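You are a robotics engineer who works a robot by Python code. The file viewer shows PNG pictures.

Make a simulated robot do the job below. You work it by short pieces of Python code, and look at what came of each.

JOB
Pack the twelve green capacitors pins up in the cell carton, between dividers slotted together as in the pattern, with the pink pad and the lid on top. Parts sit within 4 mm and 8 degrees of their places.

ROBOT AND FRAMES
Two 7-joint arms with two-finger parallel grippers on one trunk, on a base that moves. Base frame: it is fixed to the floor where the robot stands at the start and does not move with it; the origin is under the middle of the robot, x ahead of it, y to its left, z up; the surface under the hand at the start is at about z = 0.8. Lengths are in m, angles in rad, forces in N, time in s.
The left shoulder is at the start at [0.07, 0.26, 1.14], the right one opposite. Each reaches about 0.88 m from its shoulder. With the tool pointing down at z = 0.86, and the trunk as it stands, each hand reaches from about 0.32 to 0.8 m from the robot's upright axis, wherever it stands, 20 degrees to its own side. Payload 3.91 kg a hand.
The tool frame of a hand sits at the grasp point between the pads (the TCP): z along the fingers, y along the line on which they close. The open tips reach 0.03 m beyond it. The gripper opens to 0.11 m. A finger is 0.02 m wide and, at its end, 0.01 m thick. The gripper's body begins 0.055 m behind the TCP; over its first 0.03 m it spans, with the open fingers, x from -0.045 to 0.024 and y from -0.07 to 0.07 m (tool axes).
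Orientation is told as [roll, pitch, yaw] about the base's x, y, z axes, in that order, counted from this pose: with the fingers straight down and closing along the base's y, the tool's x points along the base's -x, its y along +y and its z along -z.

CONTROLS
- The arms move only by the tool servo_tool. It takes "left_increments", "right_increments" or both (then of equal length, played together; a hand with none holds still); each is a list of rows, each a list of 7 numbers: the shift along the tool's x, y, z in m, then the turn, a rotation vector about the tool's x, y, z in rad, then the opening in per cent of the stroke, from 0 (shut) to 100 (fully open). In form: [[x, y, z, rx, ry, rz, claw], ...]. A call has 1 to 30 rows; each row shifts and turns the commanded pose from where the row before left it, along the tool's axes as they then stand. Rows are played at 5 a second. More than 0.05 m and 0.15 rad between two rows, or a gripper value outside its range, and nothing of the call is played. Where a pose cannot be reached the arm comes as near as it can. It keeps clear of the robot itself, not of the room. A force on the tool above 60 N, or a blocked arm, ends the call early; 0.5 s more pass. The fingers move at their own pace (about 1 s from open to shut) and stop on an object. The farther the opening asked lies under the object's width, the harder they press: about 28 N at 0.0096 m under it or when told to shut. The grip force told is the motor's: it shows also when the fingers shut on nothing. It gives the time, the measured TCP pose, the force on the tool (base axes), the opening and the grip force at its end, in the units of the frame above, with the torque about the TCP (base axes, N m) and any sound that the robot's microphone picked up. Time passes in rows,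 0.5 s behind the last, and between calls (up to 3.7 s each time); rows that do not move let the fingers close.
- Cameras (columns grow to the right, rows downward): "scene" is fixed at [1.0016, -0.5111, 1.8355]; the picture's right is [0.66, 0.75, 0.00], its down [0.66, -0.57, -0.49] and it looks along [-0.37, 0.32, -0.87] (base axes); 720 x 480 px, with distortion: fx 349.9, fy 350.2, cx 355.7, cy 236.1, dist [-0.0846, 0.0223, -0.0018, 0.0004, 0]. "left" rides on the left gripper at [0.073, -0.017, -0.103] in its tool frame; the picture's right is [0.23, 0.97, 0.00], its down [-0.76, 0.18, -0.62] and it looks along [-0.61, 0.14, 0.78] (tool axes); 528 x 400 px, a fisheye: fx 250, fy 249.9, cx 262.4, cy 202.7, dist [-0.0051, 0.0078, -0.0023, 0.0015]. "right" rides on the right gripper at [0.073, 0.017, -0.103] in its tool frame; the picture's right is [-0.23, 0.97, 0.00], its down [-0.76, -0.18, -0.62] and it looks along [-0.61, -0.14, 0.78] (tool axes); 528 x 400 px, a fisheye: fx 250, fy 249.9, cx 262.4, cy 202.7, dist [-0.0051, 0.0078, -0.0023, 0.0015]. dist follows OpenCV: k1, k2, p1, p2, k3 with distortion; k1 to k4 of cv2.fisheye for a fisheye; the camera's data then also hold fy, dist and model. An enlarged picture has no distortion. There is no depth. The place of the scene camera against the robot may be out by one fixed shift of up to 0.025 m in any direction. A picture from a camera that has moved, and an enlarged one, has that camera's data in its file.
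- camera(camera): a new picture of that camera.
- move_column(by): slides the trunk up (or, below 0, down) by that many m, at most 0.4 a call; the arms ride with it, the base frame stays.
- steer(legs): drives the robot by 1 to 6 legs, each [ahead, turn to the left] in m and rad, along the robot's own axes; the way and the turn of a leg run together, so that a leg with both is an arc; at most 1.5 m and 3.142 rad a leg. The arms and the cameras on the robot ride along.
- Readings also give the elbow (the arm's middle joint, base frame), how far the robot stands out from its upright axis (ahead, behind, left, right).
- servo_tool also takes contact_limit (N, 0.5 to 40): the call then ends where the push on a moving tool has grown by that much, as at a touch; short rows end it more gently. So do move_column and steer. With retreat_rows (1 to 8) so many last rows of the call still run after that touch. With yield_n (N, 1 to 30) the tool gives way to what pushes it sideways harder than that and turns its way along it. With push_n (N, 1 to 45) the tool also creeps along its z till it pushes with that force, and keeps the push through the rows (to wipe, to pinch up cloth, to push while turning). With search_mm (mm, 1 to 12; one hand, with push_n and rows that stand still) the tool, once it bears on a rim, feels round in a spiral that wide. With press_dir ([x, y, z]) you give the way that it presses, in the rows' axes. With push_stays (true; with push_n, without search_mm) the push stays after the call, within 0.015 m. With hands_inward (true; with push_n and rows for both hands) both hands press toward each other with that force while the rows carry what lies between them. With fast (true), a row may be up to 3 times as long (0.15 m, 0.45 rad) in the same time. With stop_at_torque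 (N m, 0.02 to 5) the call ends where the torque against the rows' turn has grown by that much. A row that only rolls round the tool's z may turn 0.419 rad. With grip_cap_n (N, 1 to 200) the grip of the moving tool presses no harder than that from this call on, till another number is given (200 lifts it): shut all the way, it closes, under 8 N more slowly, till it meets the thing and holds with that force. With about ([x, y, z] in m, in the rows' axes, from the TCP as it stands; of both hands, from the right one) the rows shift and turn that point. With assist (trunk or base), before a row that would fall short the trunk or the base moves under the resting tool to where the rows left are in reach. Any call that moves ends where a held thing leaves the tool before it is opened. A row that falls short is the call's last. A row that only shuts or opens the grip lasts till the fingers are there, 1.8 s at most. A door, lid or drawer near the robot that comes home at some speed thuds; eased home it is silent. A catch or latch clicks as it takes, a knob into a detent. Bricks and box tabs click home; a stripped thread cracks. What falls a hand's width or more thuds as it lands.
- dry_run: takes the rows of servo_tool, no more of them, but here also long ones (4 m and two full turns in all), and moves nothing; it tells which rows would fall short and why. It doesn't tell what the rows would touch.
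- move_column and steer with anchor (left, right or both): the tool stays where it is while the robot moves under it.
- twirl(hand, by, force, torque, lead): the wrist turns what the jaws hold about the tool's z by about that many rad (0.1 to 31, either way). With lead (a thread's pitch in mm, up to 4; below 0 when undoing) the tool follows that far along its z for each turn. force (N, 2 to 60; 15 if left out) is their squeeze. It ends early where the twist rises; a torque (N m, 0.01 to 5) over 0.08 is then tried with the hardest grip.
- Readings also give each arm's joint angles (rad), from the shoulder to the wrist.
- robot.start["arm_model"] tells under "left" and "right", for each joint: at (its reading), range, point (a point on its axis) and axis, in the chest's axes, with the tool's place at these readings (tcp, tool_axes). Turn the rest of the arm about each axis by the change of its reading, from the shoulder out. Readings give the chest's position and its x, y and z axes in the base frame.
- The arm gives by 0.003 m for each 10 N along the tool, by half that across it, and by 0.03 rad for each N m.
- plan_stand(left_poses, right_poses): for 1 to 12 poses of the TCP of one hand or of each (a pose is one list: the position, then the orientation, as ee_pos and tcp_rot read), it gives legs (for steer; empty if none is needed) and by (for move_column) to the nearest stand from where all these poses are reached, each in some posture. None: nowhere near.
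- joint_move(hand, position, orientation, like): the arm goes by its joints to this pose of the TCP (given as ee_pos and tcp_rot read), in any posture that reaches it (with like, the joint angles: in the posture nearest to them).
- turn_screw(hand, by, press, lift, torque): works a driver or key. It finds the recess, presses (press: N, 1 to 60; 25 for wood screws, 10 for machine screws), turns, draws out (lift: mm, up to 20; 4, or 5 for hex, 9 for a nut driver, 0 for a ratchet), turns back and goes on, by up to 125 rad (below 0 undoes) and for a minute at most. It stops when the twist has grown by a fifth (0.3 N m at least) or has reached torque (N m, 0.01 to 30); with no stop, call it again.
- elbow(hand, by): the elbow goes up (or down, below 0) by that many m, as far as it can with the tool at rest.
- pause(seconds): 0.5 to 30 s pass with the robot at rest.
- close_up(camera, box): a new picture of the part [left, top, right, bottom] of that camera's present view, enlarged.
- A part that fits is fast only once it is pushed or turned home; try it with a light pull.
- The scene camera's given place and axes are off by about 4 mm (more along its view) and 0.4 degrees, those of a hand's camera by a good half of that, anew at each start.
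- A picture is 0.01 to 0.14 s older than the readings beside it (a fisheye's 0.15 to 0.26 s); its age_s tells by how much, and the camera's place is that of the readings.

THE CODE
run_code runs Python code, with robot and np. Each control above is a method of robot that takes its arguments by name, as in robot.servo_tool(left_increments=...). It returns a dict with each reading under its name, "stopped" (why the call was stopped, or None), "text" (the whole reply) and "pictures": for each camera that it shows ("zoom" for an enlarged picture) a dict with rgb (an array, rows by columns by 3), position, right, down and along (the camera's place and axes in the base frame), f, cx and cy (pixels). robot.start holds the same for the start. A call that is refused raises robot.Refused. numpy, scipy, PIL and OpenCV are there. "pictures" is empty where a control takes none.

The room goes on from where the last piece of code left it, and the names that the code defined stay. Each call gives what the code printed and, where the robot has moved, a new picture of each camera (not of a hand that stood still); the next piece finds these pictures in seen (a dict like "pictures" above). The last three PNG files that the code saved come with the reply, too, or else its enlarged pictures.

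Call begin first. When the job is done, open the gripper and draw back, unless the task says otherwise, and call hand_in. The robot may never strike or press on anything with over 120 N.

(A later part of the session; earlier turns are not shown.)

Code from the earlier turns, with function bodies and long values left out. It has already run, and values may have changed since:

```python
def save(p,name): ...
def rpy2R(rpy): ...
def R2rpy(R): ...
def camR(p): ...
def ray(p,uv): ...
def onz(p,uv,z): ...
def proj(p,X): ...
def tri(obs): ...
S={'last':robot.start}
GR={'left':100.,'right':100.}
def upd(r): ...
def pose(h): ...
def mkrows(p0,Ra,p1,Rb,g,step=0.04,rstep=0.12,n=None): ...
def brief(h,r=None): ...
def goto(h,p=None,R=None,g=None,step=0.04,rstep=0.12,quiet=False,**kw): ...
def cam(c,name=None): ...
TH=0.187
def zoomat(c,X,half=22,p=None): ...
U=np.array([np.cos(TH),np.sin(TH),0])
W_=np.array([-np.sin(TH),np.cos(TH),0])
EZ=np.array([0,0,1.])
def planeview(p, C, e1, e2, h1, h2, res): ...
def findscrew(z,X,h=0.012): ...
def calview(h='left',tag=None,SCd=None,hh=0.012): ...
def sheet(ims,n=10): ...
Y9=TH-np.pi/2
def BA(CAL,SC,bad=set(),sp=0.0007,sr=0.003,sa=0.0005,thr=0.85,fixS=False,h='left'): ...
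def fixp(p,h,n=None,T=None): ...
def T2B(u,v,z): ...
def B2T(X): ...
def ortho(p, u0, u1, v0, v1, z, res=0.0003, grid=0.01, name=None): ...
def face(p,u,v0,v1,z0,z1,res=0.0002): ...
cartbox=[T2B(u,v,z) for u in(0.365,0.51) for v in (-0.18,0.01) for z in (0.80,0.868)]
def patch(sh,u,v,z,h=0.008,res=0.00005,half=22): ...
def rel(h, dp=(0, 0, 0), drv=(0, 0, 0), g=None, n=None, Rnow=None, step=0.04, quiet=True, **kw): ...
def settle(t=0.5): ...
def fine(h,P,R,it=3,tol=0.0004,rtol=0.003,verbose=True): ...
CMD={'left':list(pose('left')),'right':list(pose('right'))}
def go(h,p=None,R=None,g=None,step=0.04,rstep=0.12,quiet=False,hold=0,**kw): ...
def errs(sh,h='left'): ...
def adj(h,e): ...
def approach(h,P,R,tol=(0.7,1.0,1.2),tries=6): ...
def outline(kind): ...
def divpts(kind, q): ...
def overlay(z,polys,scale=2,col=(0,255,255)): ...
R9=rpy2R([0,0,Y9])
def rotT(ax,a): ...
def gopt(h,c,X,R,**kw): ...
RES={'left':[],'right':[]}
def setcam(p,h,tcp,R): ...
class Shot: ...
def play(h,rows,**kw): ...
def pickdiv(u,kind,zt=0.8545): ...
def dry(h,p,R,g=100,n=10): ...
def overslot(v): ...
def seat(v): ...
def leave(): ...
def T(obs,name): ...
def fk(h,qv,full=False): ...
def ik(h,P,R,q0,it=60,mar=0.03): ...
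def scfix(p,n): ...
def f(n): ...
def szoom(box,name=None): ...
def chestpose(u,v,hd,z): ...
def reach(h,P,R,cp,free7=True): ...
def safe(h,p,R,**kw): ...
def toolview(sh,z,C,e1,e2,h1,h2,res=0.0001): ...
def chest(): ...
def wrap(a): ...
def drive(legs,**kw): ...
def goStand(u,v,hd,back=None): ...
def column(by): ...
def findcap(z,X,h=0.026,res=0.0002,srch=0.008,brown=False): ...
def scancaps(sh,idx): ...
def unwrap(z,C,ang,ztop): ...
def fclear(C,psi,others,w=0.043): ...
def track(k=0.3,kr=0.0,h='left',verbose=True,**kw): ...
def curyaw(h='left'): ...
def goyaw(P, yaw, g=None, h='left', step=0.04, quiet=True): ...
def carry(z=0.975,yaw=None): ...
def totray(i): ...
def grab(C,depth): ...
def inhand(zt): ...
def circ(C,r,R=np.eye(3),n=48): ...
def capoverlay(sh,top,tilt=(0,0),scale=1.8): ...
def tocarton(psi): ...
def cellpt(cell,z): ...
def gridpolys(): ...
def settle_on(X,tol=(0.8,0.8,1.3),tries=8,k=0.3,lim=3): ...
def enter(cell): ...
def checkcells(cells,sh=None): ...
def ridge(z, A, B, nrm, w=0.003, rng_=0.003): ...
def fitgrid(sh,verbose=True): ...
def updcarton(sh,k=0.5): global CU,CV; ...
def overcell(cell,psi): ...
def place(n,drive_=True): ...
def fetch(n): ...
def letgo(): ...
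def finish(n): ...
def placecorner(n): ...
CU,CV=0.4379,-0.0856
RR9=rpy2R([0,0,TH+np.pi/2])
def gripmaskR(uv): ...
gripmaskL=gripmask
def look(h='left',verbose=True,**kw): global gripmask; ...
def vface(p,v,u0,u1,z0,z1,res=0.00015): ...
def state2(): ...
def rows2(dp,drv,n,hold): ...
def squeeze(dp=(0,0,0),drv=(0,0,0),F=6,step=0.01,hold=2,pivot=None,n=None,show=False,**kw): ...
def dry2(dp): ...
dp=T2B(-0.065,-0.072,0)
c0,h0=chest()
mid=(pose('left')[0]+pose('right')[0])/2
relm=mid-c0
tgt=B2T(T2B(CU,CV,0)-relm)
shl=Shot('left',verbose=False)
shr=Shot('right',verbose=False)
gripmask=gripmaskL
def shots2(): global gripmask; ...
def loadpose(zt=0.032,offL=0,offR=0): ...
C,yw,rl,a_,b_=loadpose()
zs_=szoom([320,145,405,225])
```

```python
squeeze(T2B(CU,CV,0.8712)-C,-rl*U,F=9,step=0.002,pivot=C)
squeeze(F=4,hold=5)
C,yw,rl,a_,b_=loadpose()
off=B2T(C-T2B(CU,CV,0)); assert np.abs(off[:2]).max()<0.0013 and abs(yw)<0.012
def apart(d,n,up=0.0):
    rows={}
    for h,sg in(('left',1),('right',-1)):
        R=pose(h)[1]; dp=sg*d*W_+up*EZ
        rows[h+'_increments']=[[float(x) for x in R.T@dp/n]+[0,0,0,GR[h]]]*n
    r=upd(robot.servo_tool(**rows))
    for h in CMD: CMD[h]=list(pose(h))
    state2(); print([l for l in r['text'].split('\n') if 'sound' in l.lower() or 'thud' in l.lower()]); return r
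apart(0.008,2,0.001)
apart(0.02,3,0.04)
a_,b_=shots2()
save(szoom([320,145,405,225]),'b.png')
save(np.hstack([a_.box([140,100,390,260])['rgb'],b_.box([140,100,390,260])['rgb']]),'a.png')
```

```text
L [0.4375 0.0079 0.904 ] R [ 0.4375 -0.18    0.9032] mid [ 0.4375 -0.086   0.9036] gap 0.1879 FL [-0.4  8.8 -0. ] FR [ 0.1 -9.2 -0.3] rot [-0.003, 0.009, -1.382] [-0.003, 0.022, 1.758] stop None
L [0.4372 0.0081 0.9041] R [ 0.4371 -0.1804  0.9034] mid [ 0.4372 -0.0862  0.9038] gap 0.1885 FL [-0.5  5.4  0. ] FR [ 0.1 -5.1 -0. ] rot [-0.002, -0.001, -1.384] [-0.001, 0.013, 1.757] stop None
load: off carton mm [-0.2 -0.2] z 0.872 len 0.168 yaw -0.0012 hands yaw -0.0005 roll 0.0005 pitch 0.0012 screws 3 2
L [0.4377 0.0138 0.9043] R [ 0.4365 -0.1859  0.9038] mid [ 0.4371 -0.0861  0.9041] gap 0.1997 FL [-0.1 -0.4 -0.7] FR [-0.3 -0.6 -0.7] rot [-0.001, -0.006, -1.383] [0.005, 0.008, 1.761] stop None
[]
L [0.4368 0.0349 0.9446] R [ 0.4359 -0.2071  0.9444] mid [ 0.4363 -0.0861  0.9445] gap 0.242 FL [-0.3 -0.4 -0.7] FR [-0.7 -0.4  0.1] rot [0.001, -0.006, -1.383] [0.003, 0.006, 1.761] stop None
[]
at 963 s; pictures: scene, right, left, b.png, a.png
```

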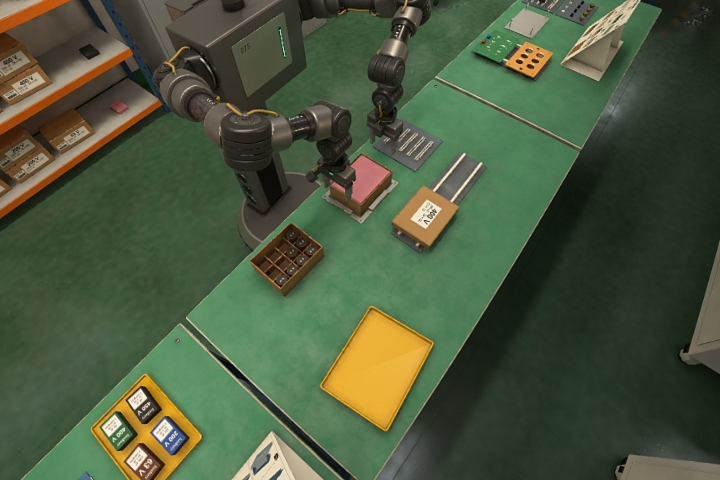

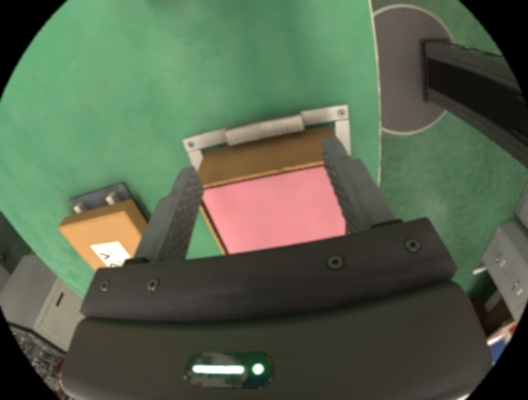

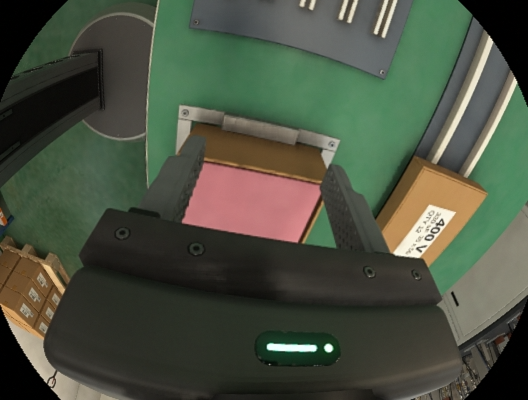

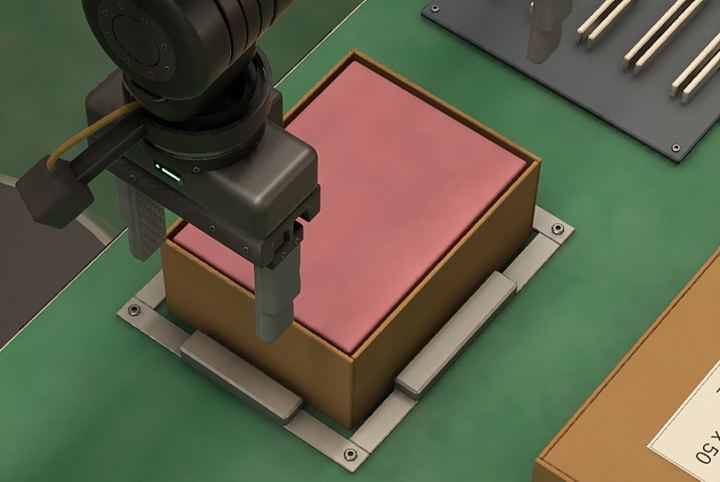

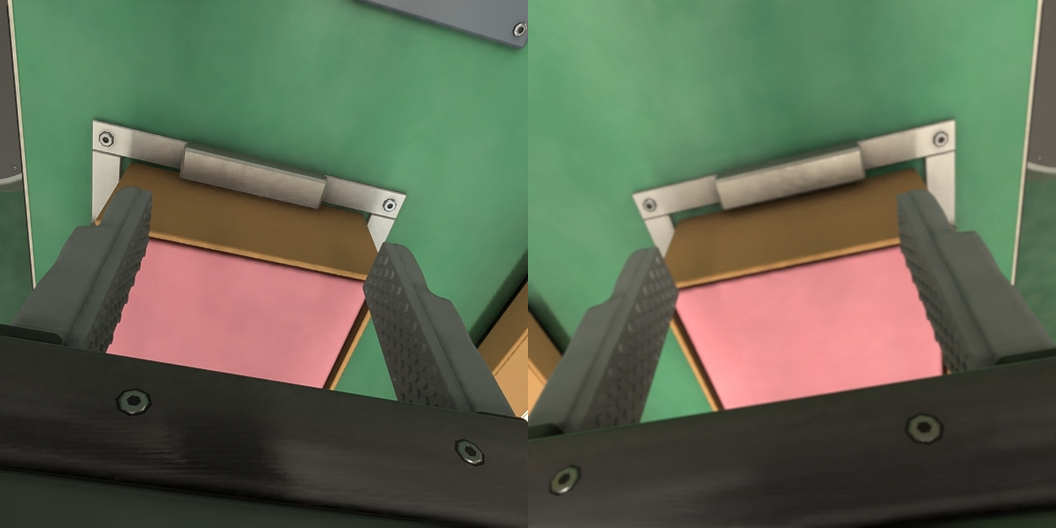

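```python
safe('right',T2B(0.45,-0.36,1.0),RR9,g=100,quiet=True)
goyaw(T2B(0.44,-0.085,0.985),Y9,g=100); s1_=track(0.5,0.3); r1=[patch(s1_,CU+a*0.066,CV+b*0.0865,0.8675) for a,b in[(1,1),(1,-1),(-1,1),(-1,-1)]]; o1=fitgrid(s1_,True); z1_=s1_.around(cartbox)
goyaw(T2B(0.43,-0.0855,0.975),TH-np.pi,g=100); s2_=track(0.5,0.3); r2=[patch(s2_,CU+a*0.066,CV+b*0.0865,0.8675) for a,b in[(1,1),(1,-1),(-1,1),(-1,-1)]]; o2=fitgrid(s2_,True)
save(np.vstack([np.hstack(r1),np.hstack(r2)]),'a.png')
```

```text
look ['c2'] err [-0.4  1.7  1.7 -2.7 -0.8  1.3] F [0.0, -0.1, -0.3] T [0.01, 0.01, 0.0]
Lu []
Sv []
Ru [(-0.1, -68, -60), (0.1, -68, 0), (-0.1, -68, 60), (-0.2, 68, -60), (-0.1, 68, 0), (-0.1, 68, 60)]
Rv [(-1.1, -40, -88), (-1.2, 0, -88), (-1.3, 40, -88), (0.2, -40, 88), (0.1, 0, 88), (0.1, 40, 88)]
  look ['c2', 'r0', 'r1', 'c1'] err [ 1.1  0.5 -0.3  0.5  4.8  7. ] F [0.2, 0.2, -0.1] T [-0.01, -0.01, 0.03]
Lu []
Sv []
Ru [(0.2, -68, -60), (0.2, -68, 0), (0.2, -68, 60), (0.2, 68, -60), (0.2, 68, 0), (0.0, 68, 60)]
Rv [(-0.1, -40, -88), (0.0, 0, -88), (0.1, 40, -88), (1.1, -40, 88), (0.9, 0, 88), (0.9, 40, 88)]
at 970 s; pictures: scene, right, left, a.png
```

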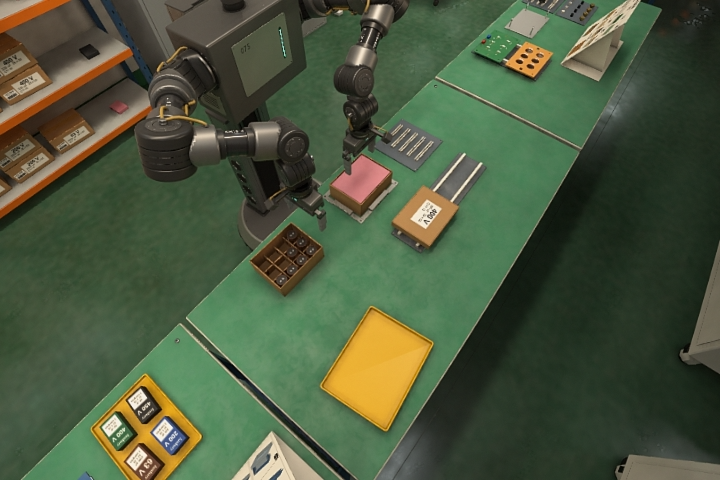

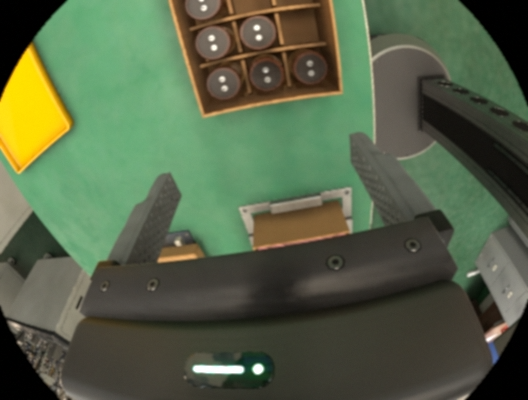

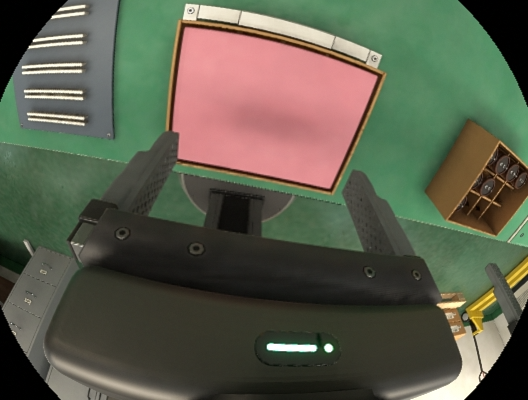

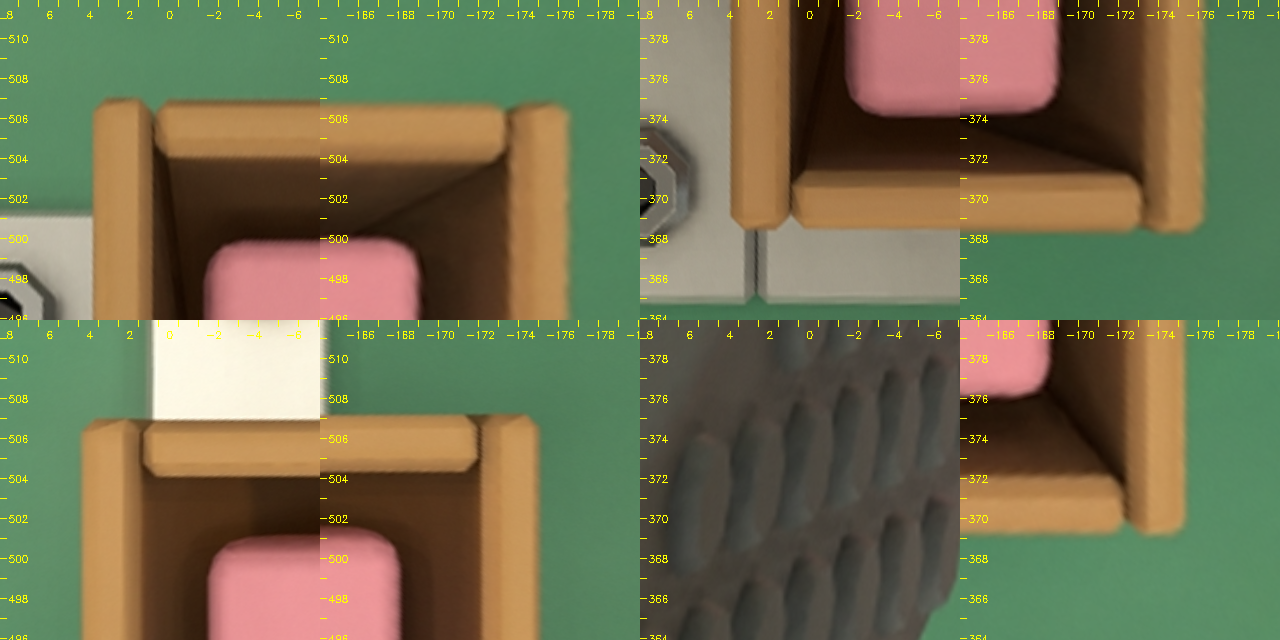

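```python
CU,CV=0.4380,-0.0857
goyaw(T2B(0.46,0.08,1.0),Y9,g=100)
safe('right',T2B(0.46,-0.30,1.0),RR9,g=100,quiet=True)
goStand(0.13,-0.055,TH,back=False)
goyaw(T2B(0.687,-0.04,0.98),Y9,g=100); s1_=track(0.5,0.3)
lc=[(0.760,0.038),(0.760,-0.148),(0.614,0.038),(0.614,-0.148)]
r1=[patch(s1_,u,v,0.8415) for u,v in lc]
goyaw(T2B(0.675,-0.055,0.97),TH-np.pi,g=100); s2_=track(0.5,0.3)
r2=[patch(s2_,u,v,0.8415) for u,v in lc]
save(np.vstack([np.hstack(r1),np.hstack(r2)]),'a.png')
```

```text
drove [[0.0, 0.201], [0.193, 0.0], [0.0, -0.25]] -> T [ 0.1263 -0.056   1.2242] hd-TH 0.004 read [0.1325, -0.0327, 0.193] stopped None
  look ['c2', 'c3'] err [ 0.7 -0.2  0.  -2.9 -3.4  0.2] F [0.1, -0.1, 1.1] T [-0.03, 0.01, 0.02]
  look ['c2', 'r2', 'c1', 'p0', 'p1'] err [-0.3 -0.3 -0.3 -3.   1.   2.4] F [-0.4, 0.5, 0.5] T [0.02, 0.02, -0.01]
at 983 s; pictures: scene, right, left, a.png
```

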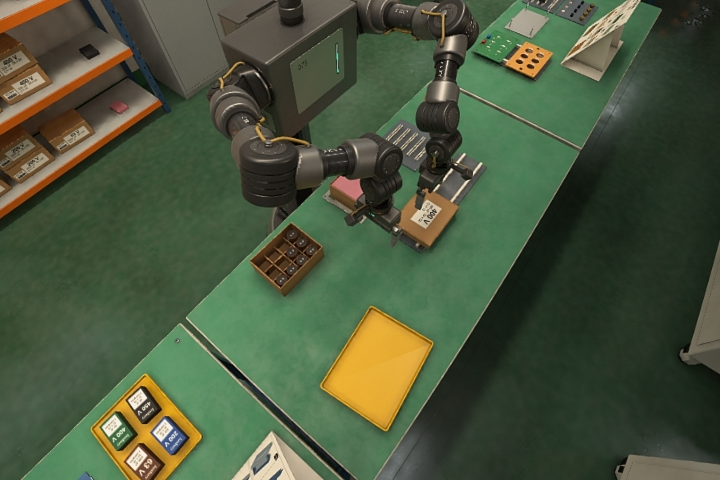

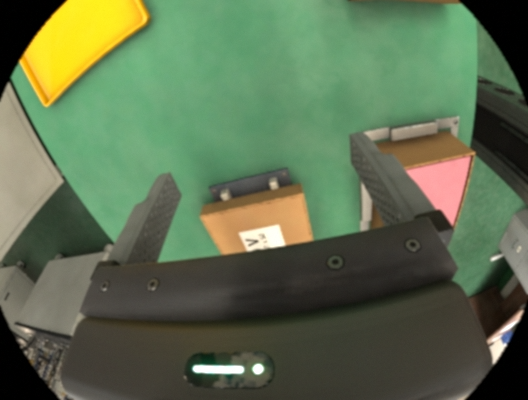

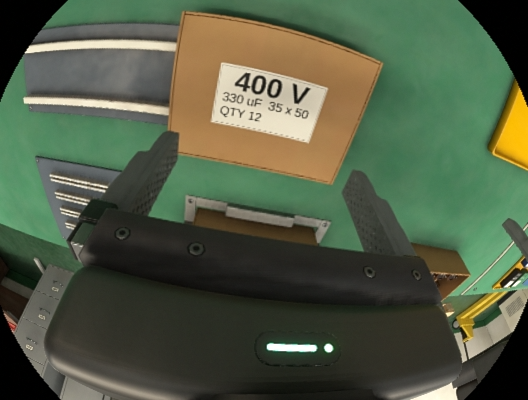

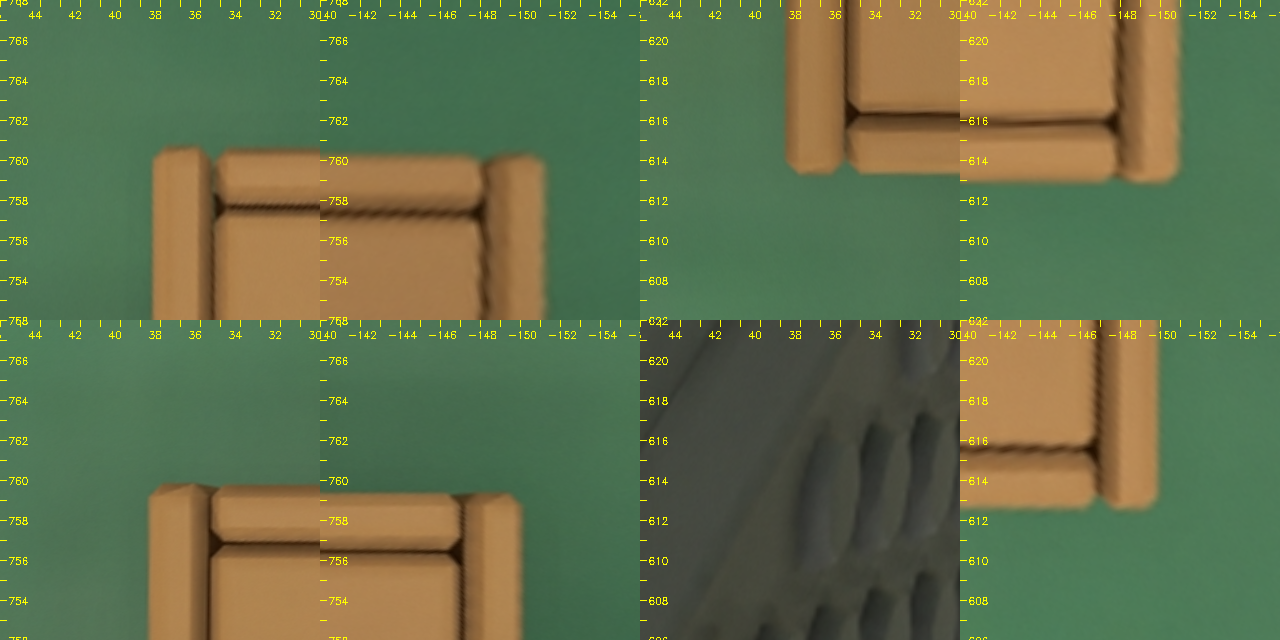

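```python
LIDC=np.array([0.6865,-0.0559]); HW=0.1084
goyaw(T2B(LIDC[0],LIDC[1]+HW,0.95),Y9,g=91); track(0.5,0.3)
safe('right',T2B(LIDC[0],LIDC[1]-HW,0.95),RR9,g=91,quiet=True); track(0.5,0.3,h='right')
VERB=False
for h,sg,R in(('right',-1,RR9),('left',1,R9)):
    Pz=lambda z:T2B(LIDC[0],LIDC[1]+sg*HW,z)
    safe(h,Pz(0.89),R,step=0.015,quiet=True); track(0.4,h=h)
    go(h,Pz(0.868),R,step=0.006,quiet=True,contact_limit=2.5); assert not S['last']['stopped']; track(0.4,h=h)
    for k in range(8):
        if k: go(h,Pz(0.8585),R,quiet=True)
        go(h,Pz(0.8565),R,step=0.005,quiet=True,contact_limit=2.5); assert not S['last']['stopped']
        sh=look(h); e=RES[h][-1].copy(); print(h,np.round(e,1),len(sh.obs))
        if abs(e[2])<0.8 and abs(e[0])<0.6: break
        e[3:]=0; adj(h,e*0.3)
state2(); squeeze(F=6,hold=10); squeeze(F=12,hold=6)
a_,b_=shots2()
print(B2T(a_.tcp),B2T(b_.tcp))
save(np.hstack([a_.box([140,100,390,260])['rgb'],b_.box([140,100,390,260])['rgb']]),'a.png')
```

```text
look ['c2', 'c3', 'r0', 'r3'] err [ 0.8 -0.4  0.6 -1.6 -5.2  2.8] F [-0.5, 0.1, -0.4] T [0.01, 0.02, 0.0]
  look ['c1'] err [ 1.7  1.   1.3 -0.3  0.6 -2. ] F [0.1, -0.4, -0.2] T [-0.01, 0.02, 0.01]
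right [-0.3  1.7  0.8  0.4 -1.1 -2.6] 1
left [-0.6 -0.4 -0.9 -1.3 -5.1 -0.3] 2
left [-1.   1.  -0.9 -3.2 -4.6  3.2] 2
left [-0.2  0.1 -0.4 -1.4 -5.3  1.3] 2
L [0.6868 0.0527 0.8558] R [ 0.687  -0.1644  0.8574] mid [ 0.6869 -0.0558  0.8566] gap 0.2171 FL [-0.   0.4  0.1] FR [ 0.1  0.  -0.3] rot [0.006, -0.001, -1.382] [0.0, 0.001, 1.759] stop None
L [0.686  0.0485 0.8569] R [ 0.6878 -0.1597  0.8565] mid [ 0.6869 -0.0556  0.8567] gap 0.2082 FL [-0.1  4.7  0.7] FR [-0.  -4.8  0.2] rot [0.0, 0.004, -1.382] [0.001, 0.01, 1.758] stop None
L [0.6864 0.0481 0.8569] R [ 0.6879 -0.1596  0.8565] mid [ 0.6872 -0.0557  0.8567] gap 0.2077 FL [-0.1 10.6  1.4] FR [  0.6 -10.3   0.1] rot [0.001, 0.009, -1.384] [0.0, 0.016, 1.757] stop None
[0.6868 0.0481 0.8569] [ 0.6867 -0.1584  0.8573]
at 1007 s; pictures: scene, right, left, a.png
```

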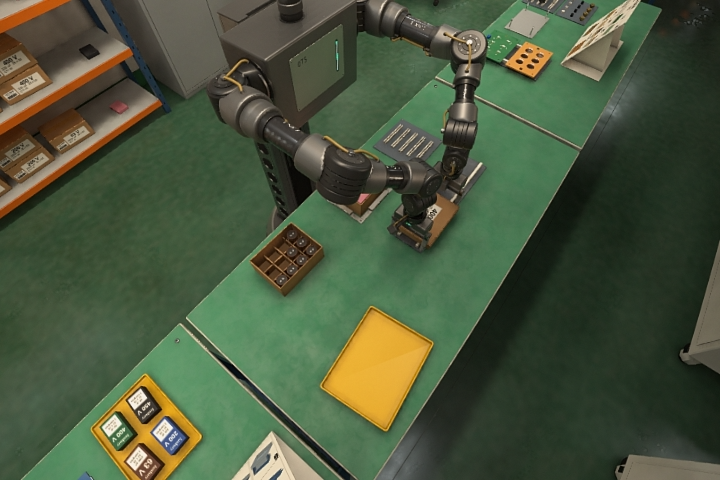

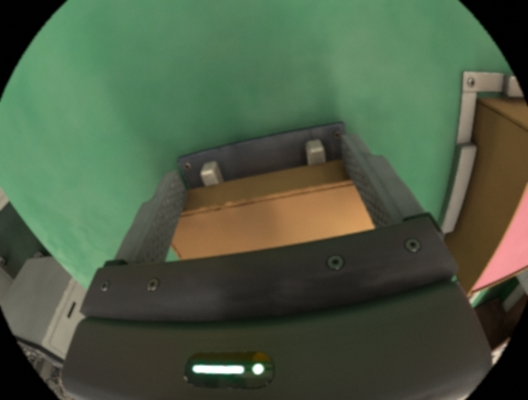

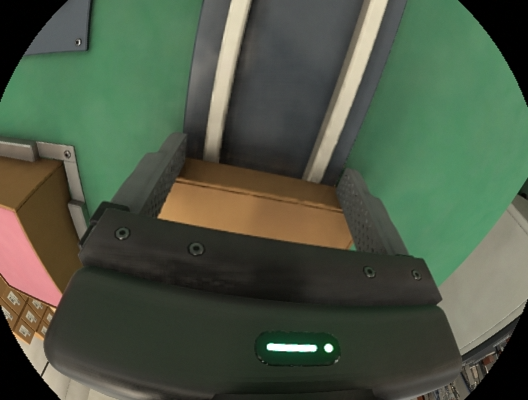

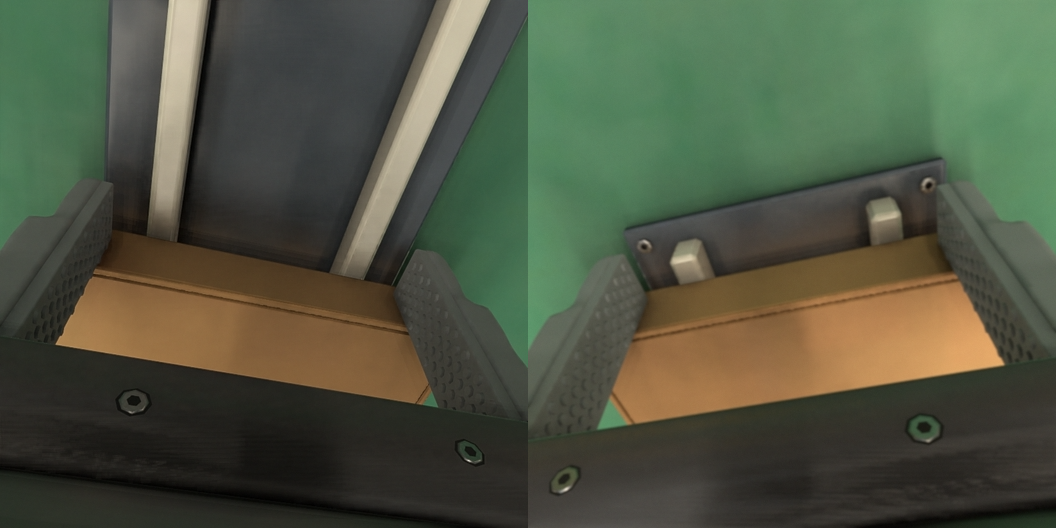

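```python
squeeze([0,0,0.01],F=12,step=0.002,hold=3)
dry2([0,0,0.07]); squeeze([0,0,0.07],F=12,step=0.008)
dp=T2B(-0.06,-0.028,0); dry2(dp); squeeze(dp,F=12,step=0.008)
mid=B2T((pose('left')[0]+pose('right')[0])/2)
drive([[CU-mid[0],0]]); state2()
C,yw,rl,a_,b_=loadpose(0.0385)
squeeze(T2B(CU,CV,0.882)-C,-yw*EZ-rl*U,F=12,step=0.004,pivot=C)
C,yw,rl,a_,b_=loadpose(0.0385)
def lidmodel(sh,zt=0.0385):
    P=lambda x,y,z: sh.tcp+sh.R@np.array([x,y,z])
    x0=-0.0098
    return [[P(x0,-0.0735,zt),P(x0,0.0735,zt),P(x0,0.0735,zt-0.023),P(x0,-0.0735,zt-0.023)],[P(x0,-0.0735,zt-0.023),P(x0,0.0735,zt-0.023),P(x0-0.06,0.0735,zt-0.023),P(x0-0.06,-0.0735,zt-0.023)]]
cartout=[[T2B(CU+a*0.069,CV+b*0.08975,0.8675) for a,b in[(1,1),(1,-1),(-1,-1),(-1,1)]]]
save(np.hstack([overlay(s_.box([150,120,380,260]),lidmodel(s_)+cartout,scale=1.4) for s_ in(a_,b_)]),'a.png')
save(szoom([320,145,405,225]),'b.png')
```

```text
L [0.6873 0.0487 0.8649] R [ 0.6867 -0.1596  0.8664] mid [ 0.687  -0.0555  0.8657] gap 0.2083 FL [-0.2 12.  -0.1] FR [  0.3 -11.9   0.1] rot [-0.001, 0.011, -1.384] [0.001, 0.016, 1.757] stop None
L [0.6859 0.0483 0.9364] R [ 0.6872 -0.159   0.9344] mid [ 0.6866 -0.0554  0.9354] gap 0.2074 FL [-0.1 11.3 -0.5] FR [  0.9 -11.4   0.4] rot [-0.001, 0.009, -1.384] [0.001, 0.016, 1.757] stop None
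L [0.6261 0.0193 0.9362] R [ 0.6255 -0.1881  0.9362] mid [ 0.6258 -0.0844  0.9362] gap 0.2074 FL [-0.6 12.1 -0.1] FR [  1.  -11.8   0.3] rot [0.0, 0.01, -1.385] [0.001, 0.016, 1.755] stop None
drove [[-0.188, 0.0]] -> T [-0.0599 -0.0567  1.2322] hd-TH 0.006 read [-0.0494, -0.0681, 0.195] stopped None
L [0.4405 0.021  0.936 ] R [ 0.44   -0.1864  0.936 ] mid [ 0.4403 -0.0827  0.936 ] gap 0.2073 FL [-0.6 12.2 -0.4] FR [  0.6 -12.4   0.1] rot [0.001, 0.013, -1.383] [0.0, 0.016, 1.757] stop None
load: off carton mm [2.9 2.8] z 0.8975 len 0.188 yaw 0.0018 hands yaw -0.0007 roll -0.0012 pitch -0.0001 screws 4 2
L [0.4386 0.0166 0.9209] R [ 0.4369 -0.1906  0.9207] mid [ 0.4378 -0.087   0.9208] gap 0.2073 FL [-1.  12.4 -0.9] FR [  0.8 -12.1   0.4] rot [-0.002, 0.01, -1.385] [0.001, 0.016, 1.757] stop None
load: off carton mm [ 0.1 -0.4] z 0.8822 len 0.1881 yaw 0.0011 hands yaw -0.0009 roll 0.0017 pitch 0.0014 screws 3 2
at 1019 s; pictures: scene, right, left, a.png, b.png
```

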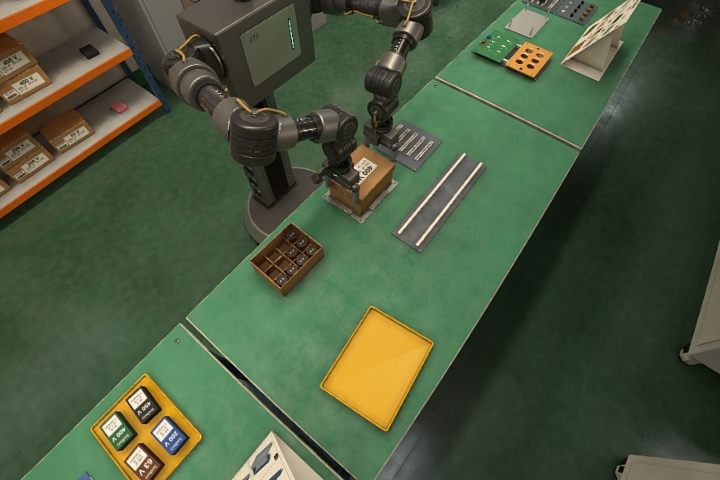

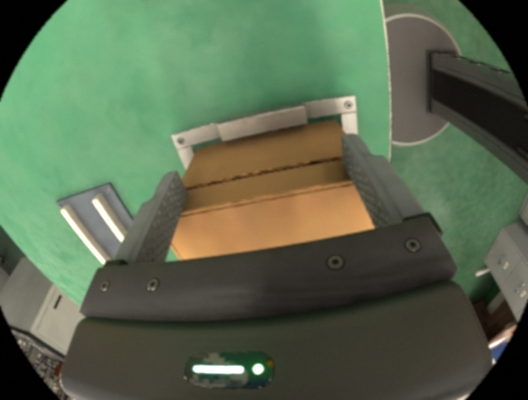

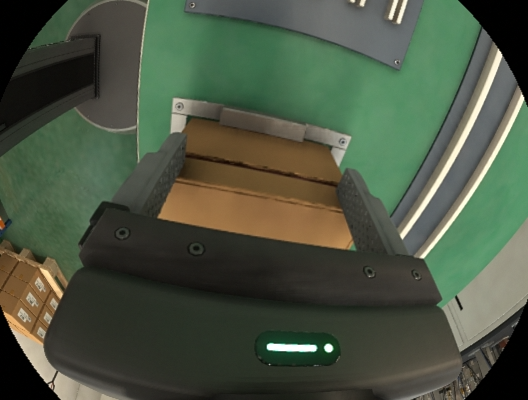

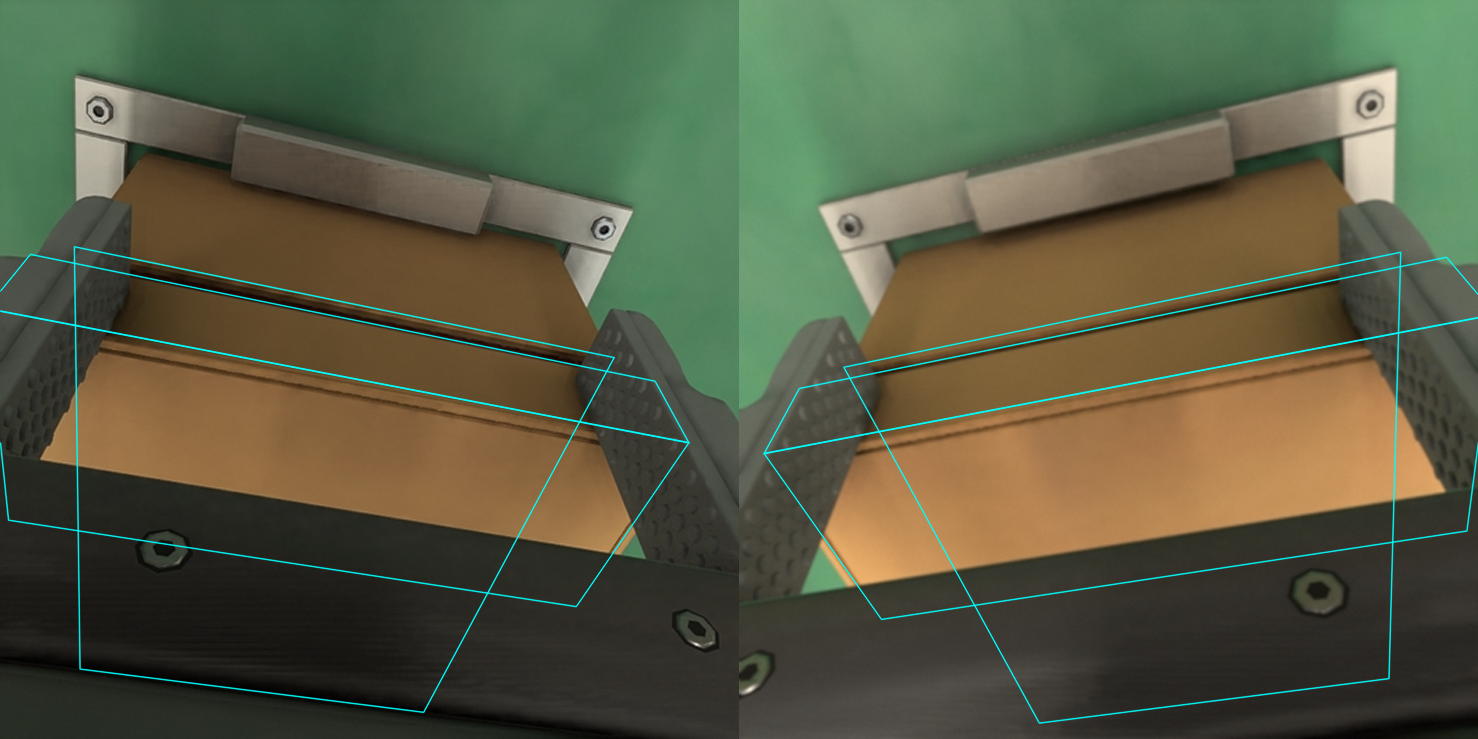

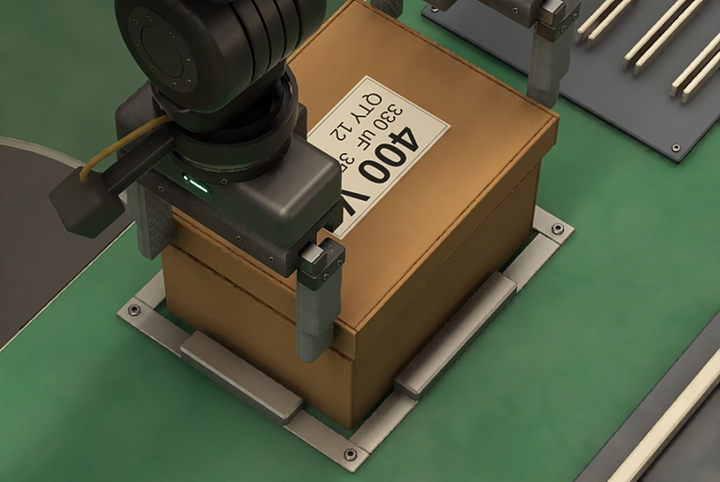

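```python
def fz():
    r=S['last']; return r['left_mean force'][2],r['right_mean force'][2]
okk=True
for z in(0.874,0.8705,0.8675,0.865,0.862,0.858,0.854,0.851):
    dp=T2B(CU,CV,z)-C
    if z<0.866: dp[:2]*=0.5
    squeeze(dp,F=12,step=0.0015,pivot=C,hold=3)
    C,yw,rl,a_,b_=loadpose(0.0385)
    if sum(fz())>3.0: print('resistance at',z); okk=False; break
save(np.hstack([overlay(s_.box([150,120,380,260]),lidmodel(s_),scale=1.2) for s_ in(a_,b_)]),'a.png')
save(szoom([320,145,405,225]),'b.png')
```

```text
L [0.4376 0.0186 0.9118] R [ 0.4385 -0.1904  0.9111] mid [ 0.4381 -0.0859  0.9115] gap 0.209 FL [-0.4 12.1  0. ] FR [  1.2 -12.2   0.3] rot [-0.002, 0.011, -1.385] [0.004, 0.017, 1.755] stop None
load: off carton mm [0.  0.5] z 0.8735 len 0.1881 yaw 0.001 hands yaw -0.0019 roll -0.0042 pitch 0.0019 screws 3 2
L [0.4388 0.0174 0.9088] R [ 0.4378 -0.1907  0.9089] mid [ 0.4383 -0.0866  0.9089] gap 0.2081 FL [-0.  12.2 -0.3] FR [ -0.  -12.    0.3] rot [-0.002, 0.013, -1.384] [0.004, 0.017, 1.755] stop None
load: off carton mm [-0.  0.] z 0.8707 len 0.1881 yaw 0.0003 hands yaw -0.0022 roll -0.004 pitch 0.0022 screws 3 2
L [0.4378 0.0179 0.9055] R [ 0.437  -0.189   0.9045] mid [ 0.4374 -0.0856  0.905 ] gap 0.207 FL [-0.8 12.  -0.6] FR [  0.7 -12.    0.1] rot [-0.002, 0.013, -1.387] [0.004, 0.017, 1.755] stop None
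load: off carton mm [-0.2  0.1] z 0.8671 len 0.1879 yaw 0.0001 hands yaw -0.0022 roll -0.0006 pitch 0.0017 screws 3 2
L [0.4388 0.0185 0.9031] R [ 0.438  -0.1902  0.9029] mid [ 0.4384 -0.0858  0.903 ] gap 0.2088 FL [-0.8 11.8 -0.1] FR [  0.8 -12.    0.3] rot [-0.002, 0.013, -1.387] [0.004, 0.017, 1.753] stop None
load: off carton mm [ 0.2 -0. ] z 0.8652 len 0.1879 yaw -0.0008 hands yaw -0.0026 roll -0.0011 pitch 0.0021 screws 3 2
L [0.4368 0.0187 0.9005] R [ 0.4386 -0.1905  0.8997] mid [ 0.4377 -0.0859  0.9001] gap 0.2092 FL [-0.2 12.1 -0.5] FR [  0.3 -11.6   0.2] rot [-0.001, 0.013, -1.383] [0.001, 0.016, 1.756] stop None
load: off carton mm [-0.3 -0.1] z 0.8621 len 0.188 yaw 0.002 hands yaw -0.0 roll -0.0004 pitch 0.0007 screws 3 2
L [0.4368 0.0177 0.8968] R [ 0.4379 -0.1915  0.8944] mid [ 0.4374 -0.0869  0.8956] gap 0.2092 FL [-0.3 12.3 -0.4] FR [  0.6 -12.1   0.2] rot [-0.001, 0.013, -1.383] [0.003, 0.016, 1.755] stop None
load: off carton mm [ 0.2 -0.1] z 0.8576 len 0.1879 yaw 0.0016 hands yaw -0.0009 roll 0.0008 pitch 0.0011 screws 3 2
L [0.4389 0.018  0.8914] R [ 0.437  -0.19    0.8925] mid [ 0.438 -0.086  0.892] gap 0.208 FL [-1.3 11.9 -0.2] FR [  0.9 -12.    0.4] rot [-0.002, 0.013, -1.385] [0.003, 0.018, 1.755] stop None
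load: off carton mm [ 0.  -0.1] z 0.8539 len 0.1878 yaw -0.0008 hands yaw -0.0016 roll -0.0068 pitch 0.0015 screws 3 2
L [0.437  0.0181 0.8891] R [ 0.438  -0.1901  0.8889] mid [ 0.4375 -0.086   0.889 ] gap 0.2082 FL [-1.  12.2 -0.3] FR [  0.8 -12.3   0.3] rot [-0.002, 0.013, -1.385] [0.003, 0.016, 1.755] stop None
load: off carton mm [ 0.1 -0.2] z 0.8512 len 0.1879 yaw -0.0014 hands yaw -0.0018 roll -0.0012 pitch 0.0018 screws 3 2
at 1035 s; pictures: scene, right, left, a.png, b.png
```

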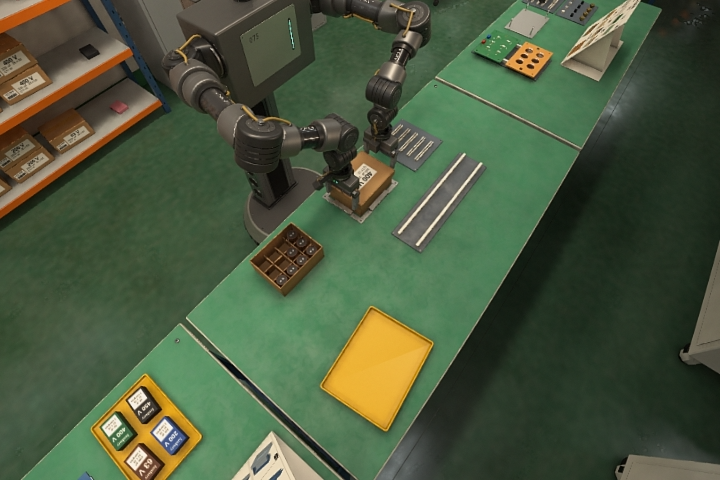

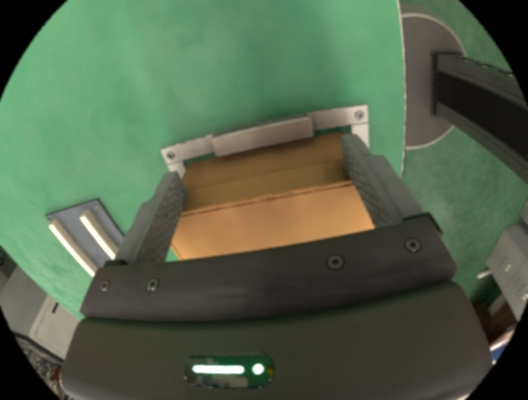

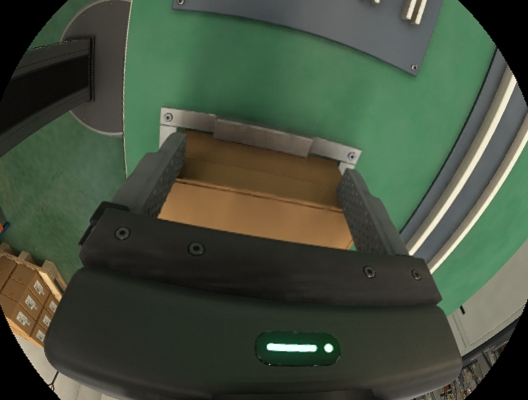

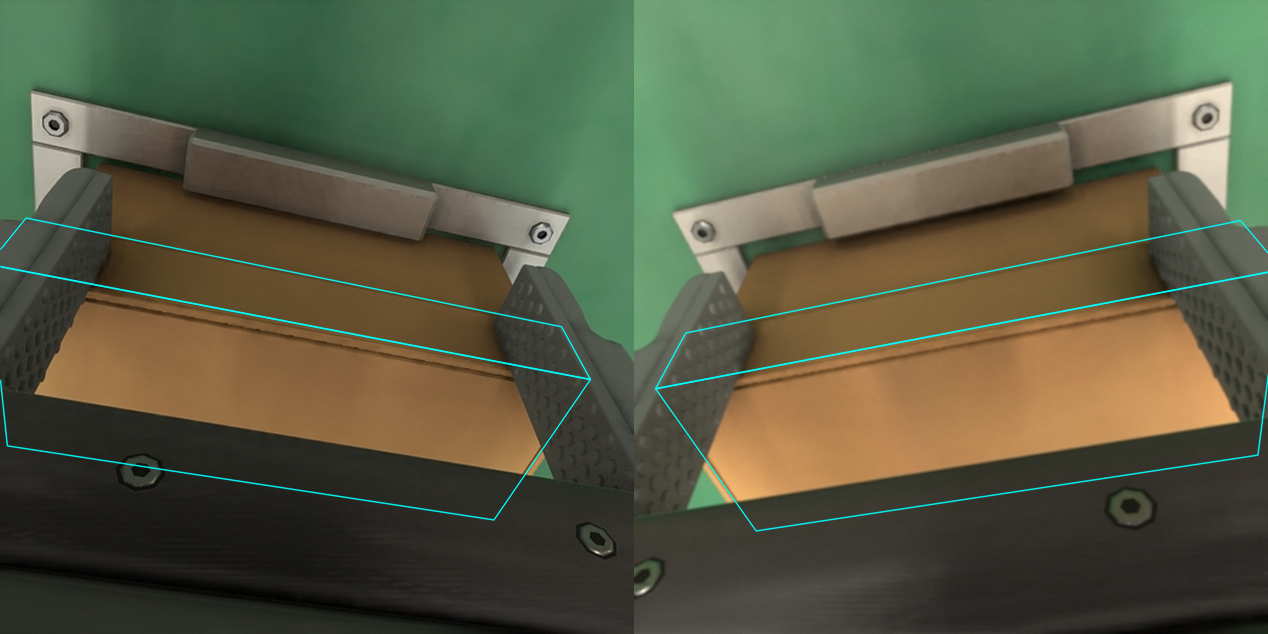

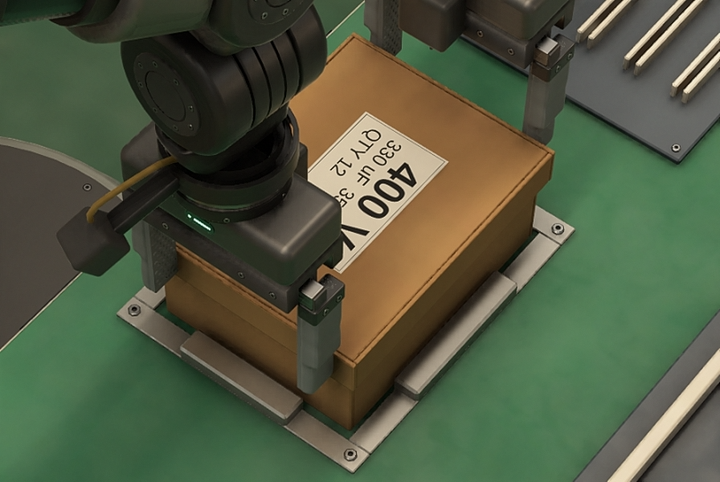

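```python
for k in range(6):
    squeeze([0,0,-0.0012],F=12,step=0.0012,pivot=C,hold=3)
    C,yw,rl,a_,b_=loadpose(0.0385); print(fz())
    if min(fz())>2.0 or sum(fz())>8: break
save(np.hstack([overlay(s_.box([150,120,380,260]),lidmodel(s_),scale=1.0) for s_ in(a_,b_)]),'a.png')
```

```text
L [0.4384 0.0177 0.8884] R [ 0.4377 -0.1903  0.8888] mid [ 0.438  -0.0863  0.8886] gap 0.208 FL [-0.2 11.8 -0.3] FR [  1.3 -12.1   0.5] rot [-0.002, 0.011, -1.385] [0.003, 0.016, 1.755] stop None
load: off carton mm [-0.  -0.1] z 0.8502 len 0.1881 yaw -0.0008 hands yaw -0.0022 roll -0.0056 pitch 0.0019 screws 3 2
(-0.36, -0.33)
L [0.439  0.0189 0.8871] R [ 0.4381 -0.1904  0.8867] mid [ 0.4386 -0.0857  0.8869] gap 0.2093 FL [-1.  12.1 -0.6] FR [  0.8 -12.1   0.4] rot [-0.002, 0.013, -1.385] [0.003, 0.016, 1.755] stop None
load: off carton mm [-0. -0.] z 0.849 len 0.1881 yaw -0.0016 hands yaw -0.0024 roll -0.0009 pitch 0.002 screws 3 2
(-0.43, 0.46)
L [0.4381 0.0179 0.8866] R [ 0.4378 -0.1901  0.8851] mid [ 0.4379 -0.0861  0.8859] gap 0.208 FL [-0.6 11.7 -0.3] FR [  0.4 -11.9   0.2] rot [-0.003, 0.012, -1.385] [0.002, 0.014, 1.757] stop None
load: off carton mm [0.1 0.2] z 0.8479 len 0.188 yaw 0.001 hands yaw -0.0 roll -0.002 pitch 0.0014 screws 3 2
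(-0.76, 0.14)
L [0.437  0.0164 0.8851] R [ 0.4377 -0.1906  0.8848] mid [ 0.4373 -0.0871  0.885 ] gap 0.207 FL [-0.5 12.8  0.8] FR [  0.2 -11.6   1.8] rot [-0.001, 0.01, -1.385] [0.001, 0.014, 1.757] stop None
load: off carton mm [ 0.1 -0.3] z 0.8472 len 0.188 yaw 0.0012 hands yaw 0.0 roll -0.0062 pitch 0.0002 screws 3 2
(0.72, 2.1)
L [0.4375 0.0179 0.8846] R [ 0.4371 -0.19    0.8852] mid [ 0.4373 -0.086   0.8849] gap 0.2079 FL [-0.3 11.4  1.7] FR [  1.4 -12.5   3.6] rot [0.0, 0.01, -1.384] [0.0, 0.017, 1.756] stop None
load: off carton mm [-0.2 -0.1] z 0.8465 len 0.188 yaw -0.0004 hands yaw -0.001 roll -0.0061 pitch -0.0004 screws 3 2
(1.32, 3.49)
L [0.4376 0.0178 0.8844] R [ 0.4372 -0.19    0.8849] mid [ 0.4374 -0.0861  0.8846] gap 0.2078 FL [-1.4 12.4  1.9] FR [  0.4 -11.7   5.4] rot [0.0, 0.011, -1.387] [0.0, 0.015, 1.756] stop None
load: off carton mm [-0.1 -0.2] z 0.8462 len 0.1878 yaw -0.0006 hands yaw -0.0012 roll -0.0055 pitch -0.0012 screws 3 2
(2.24, 5.32)
at 1044 s; pictures: scene, right, left, a.png
```

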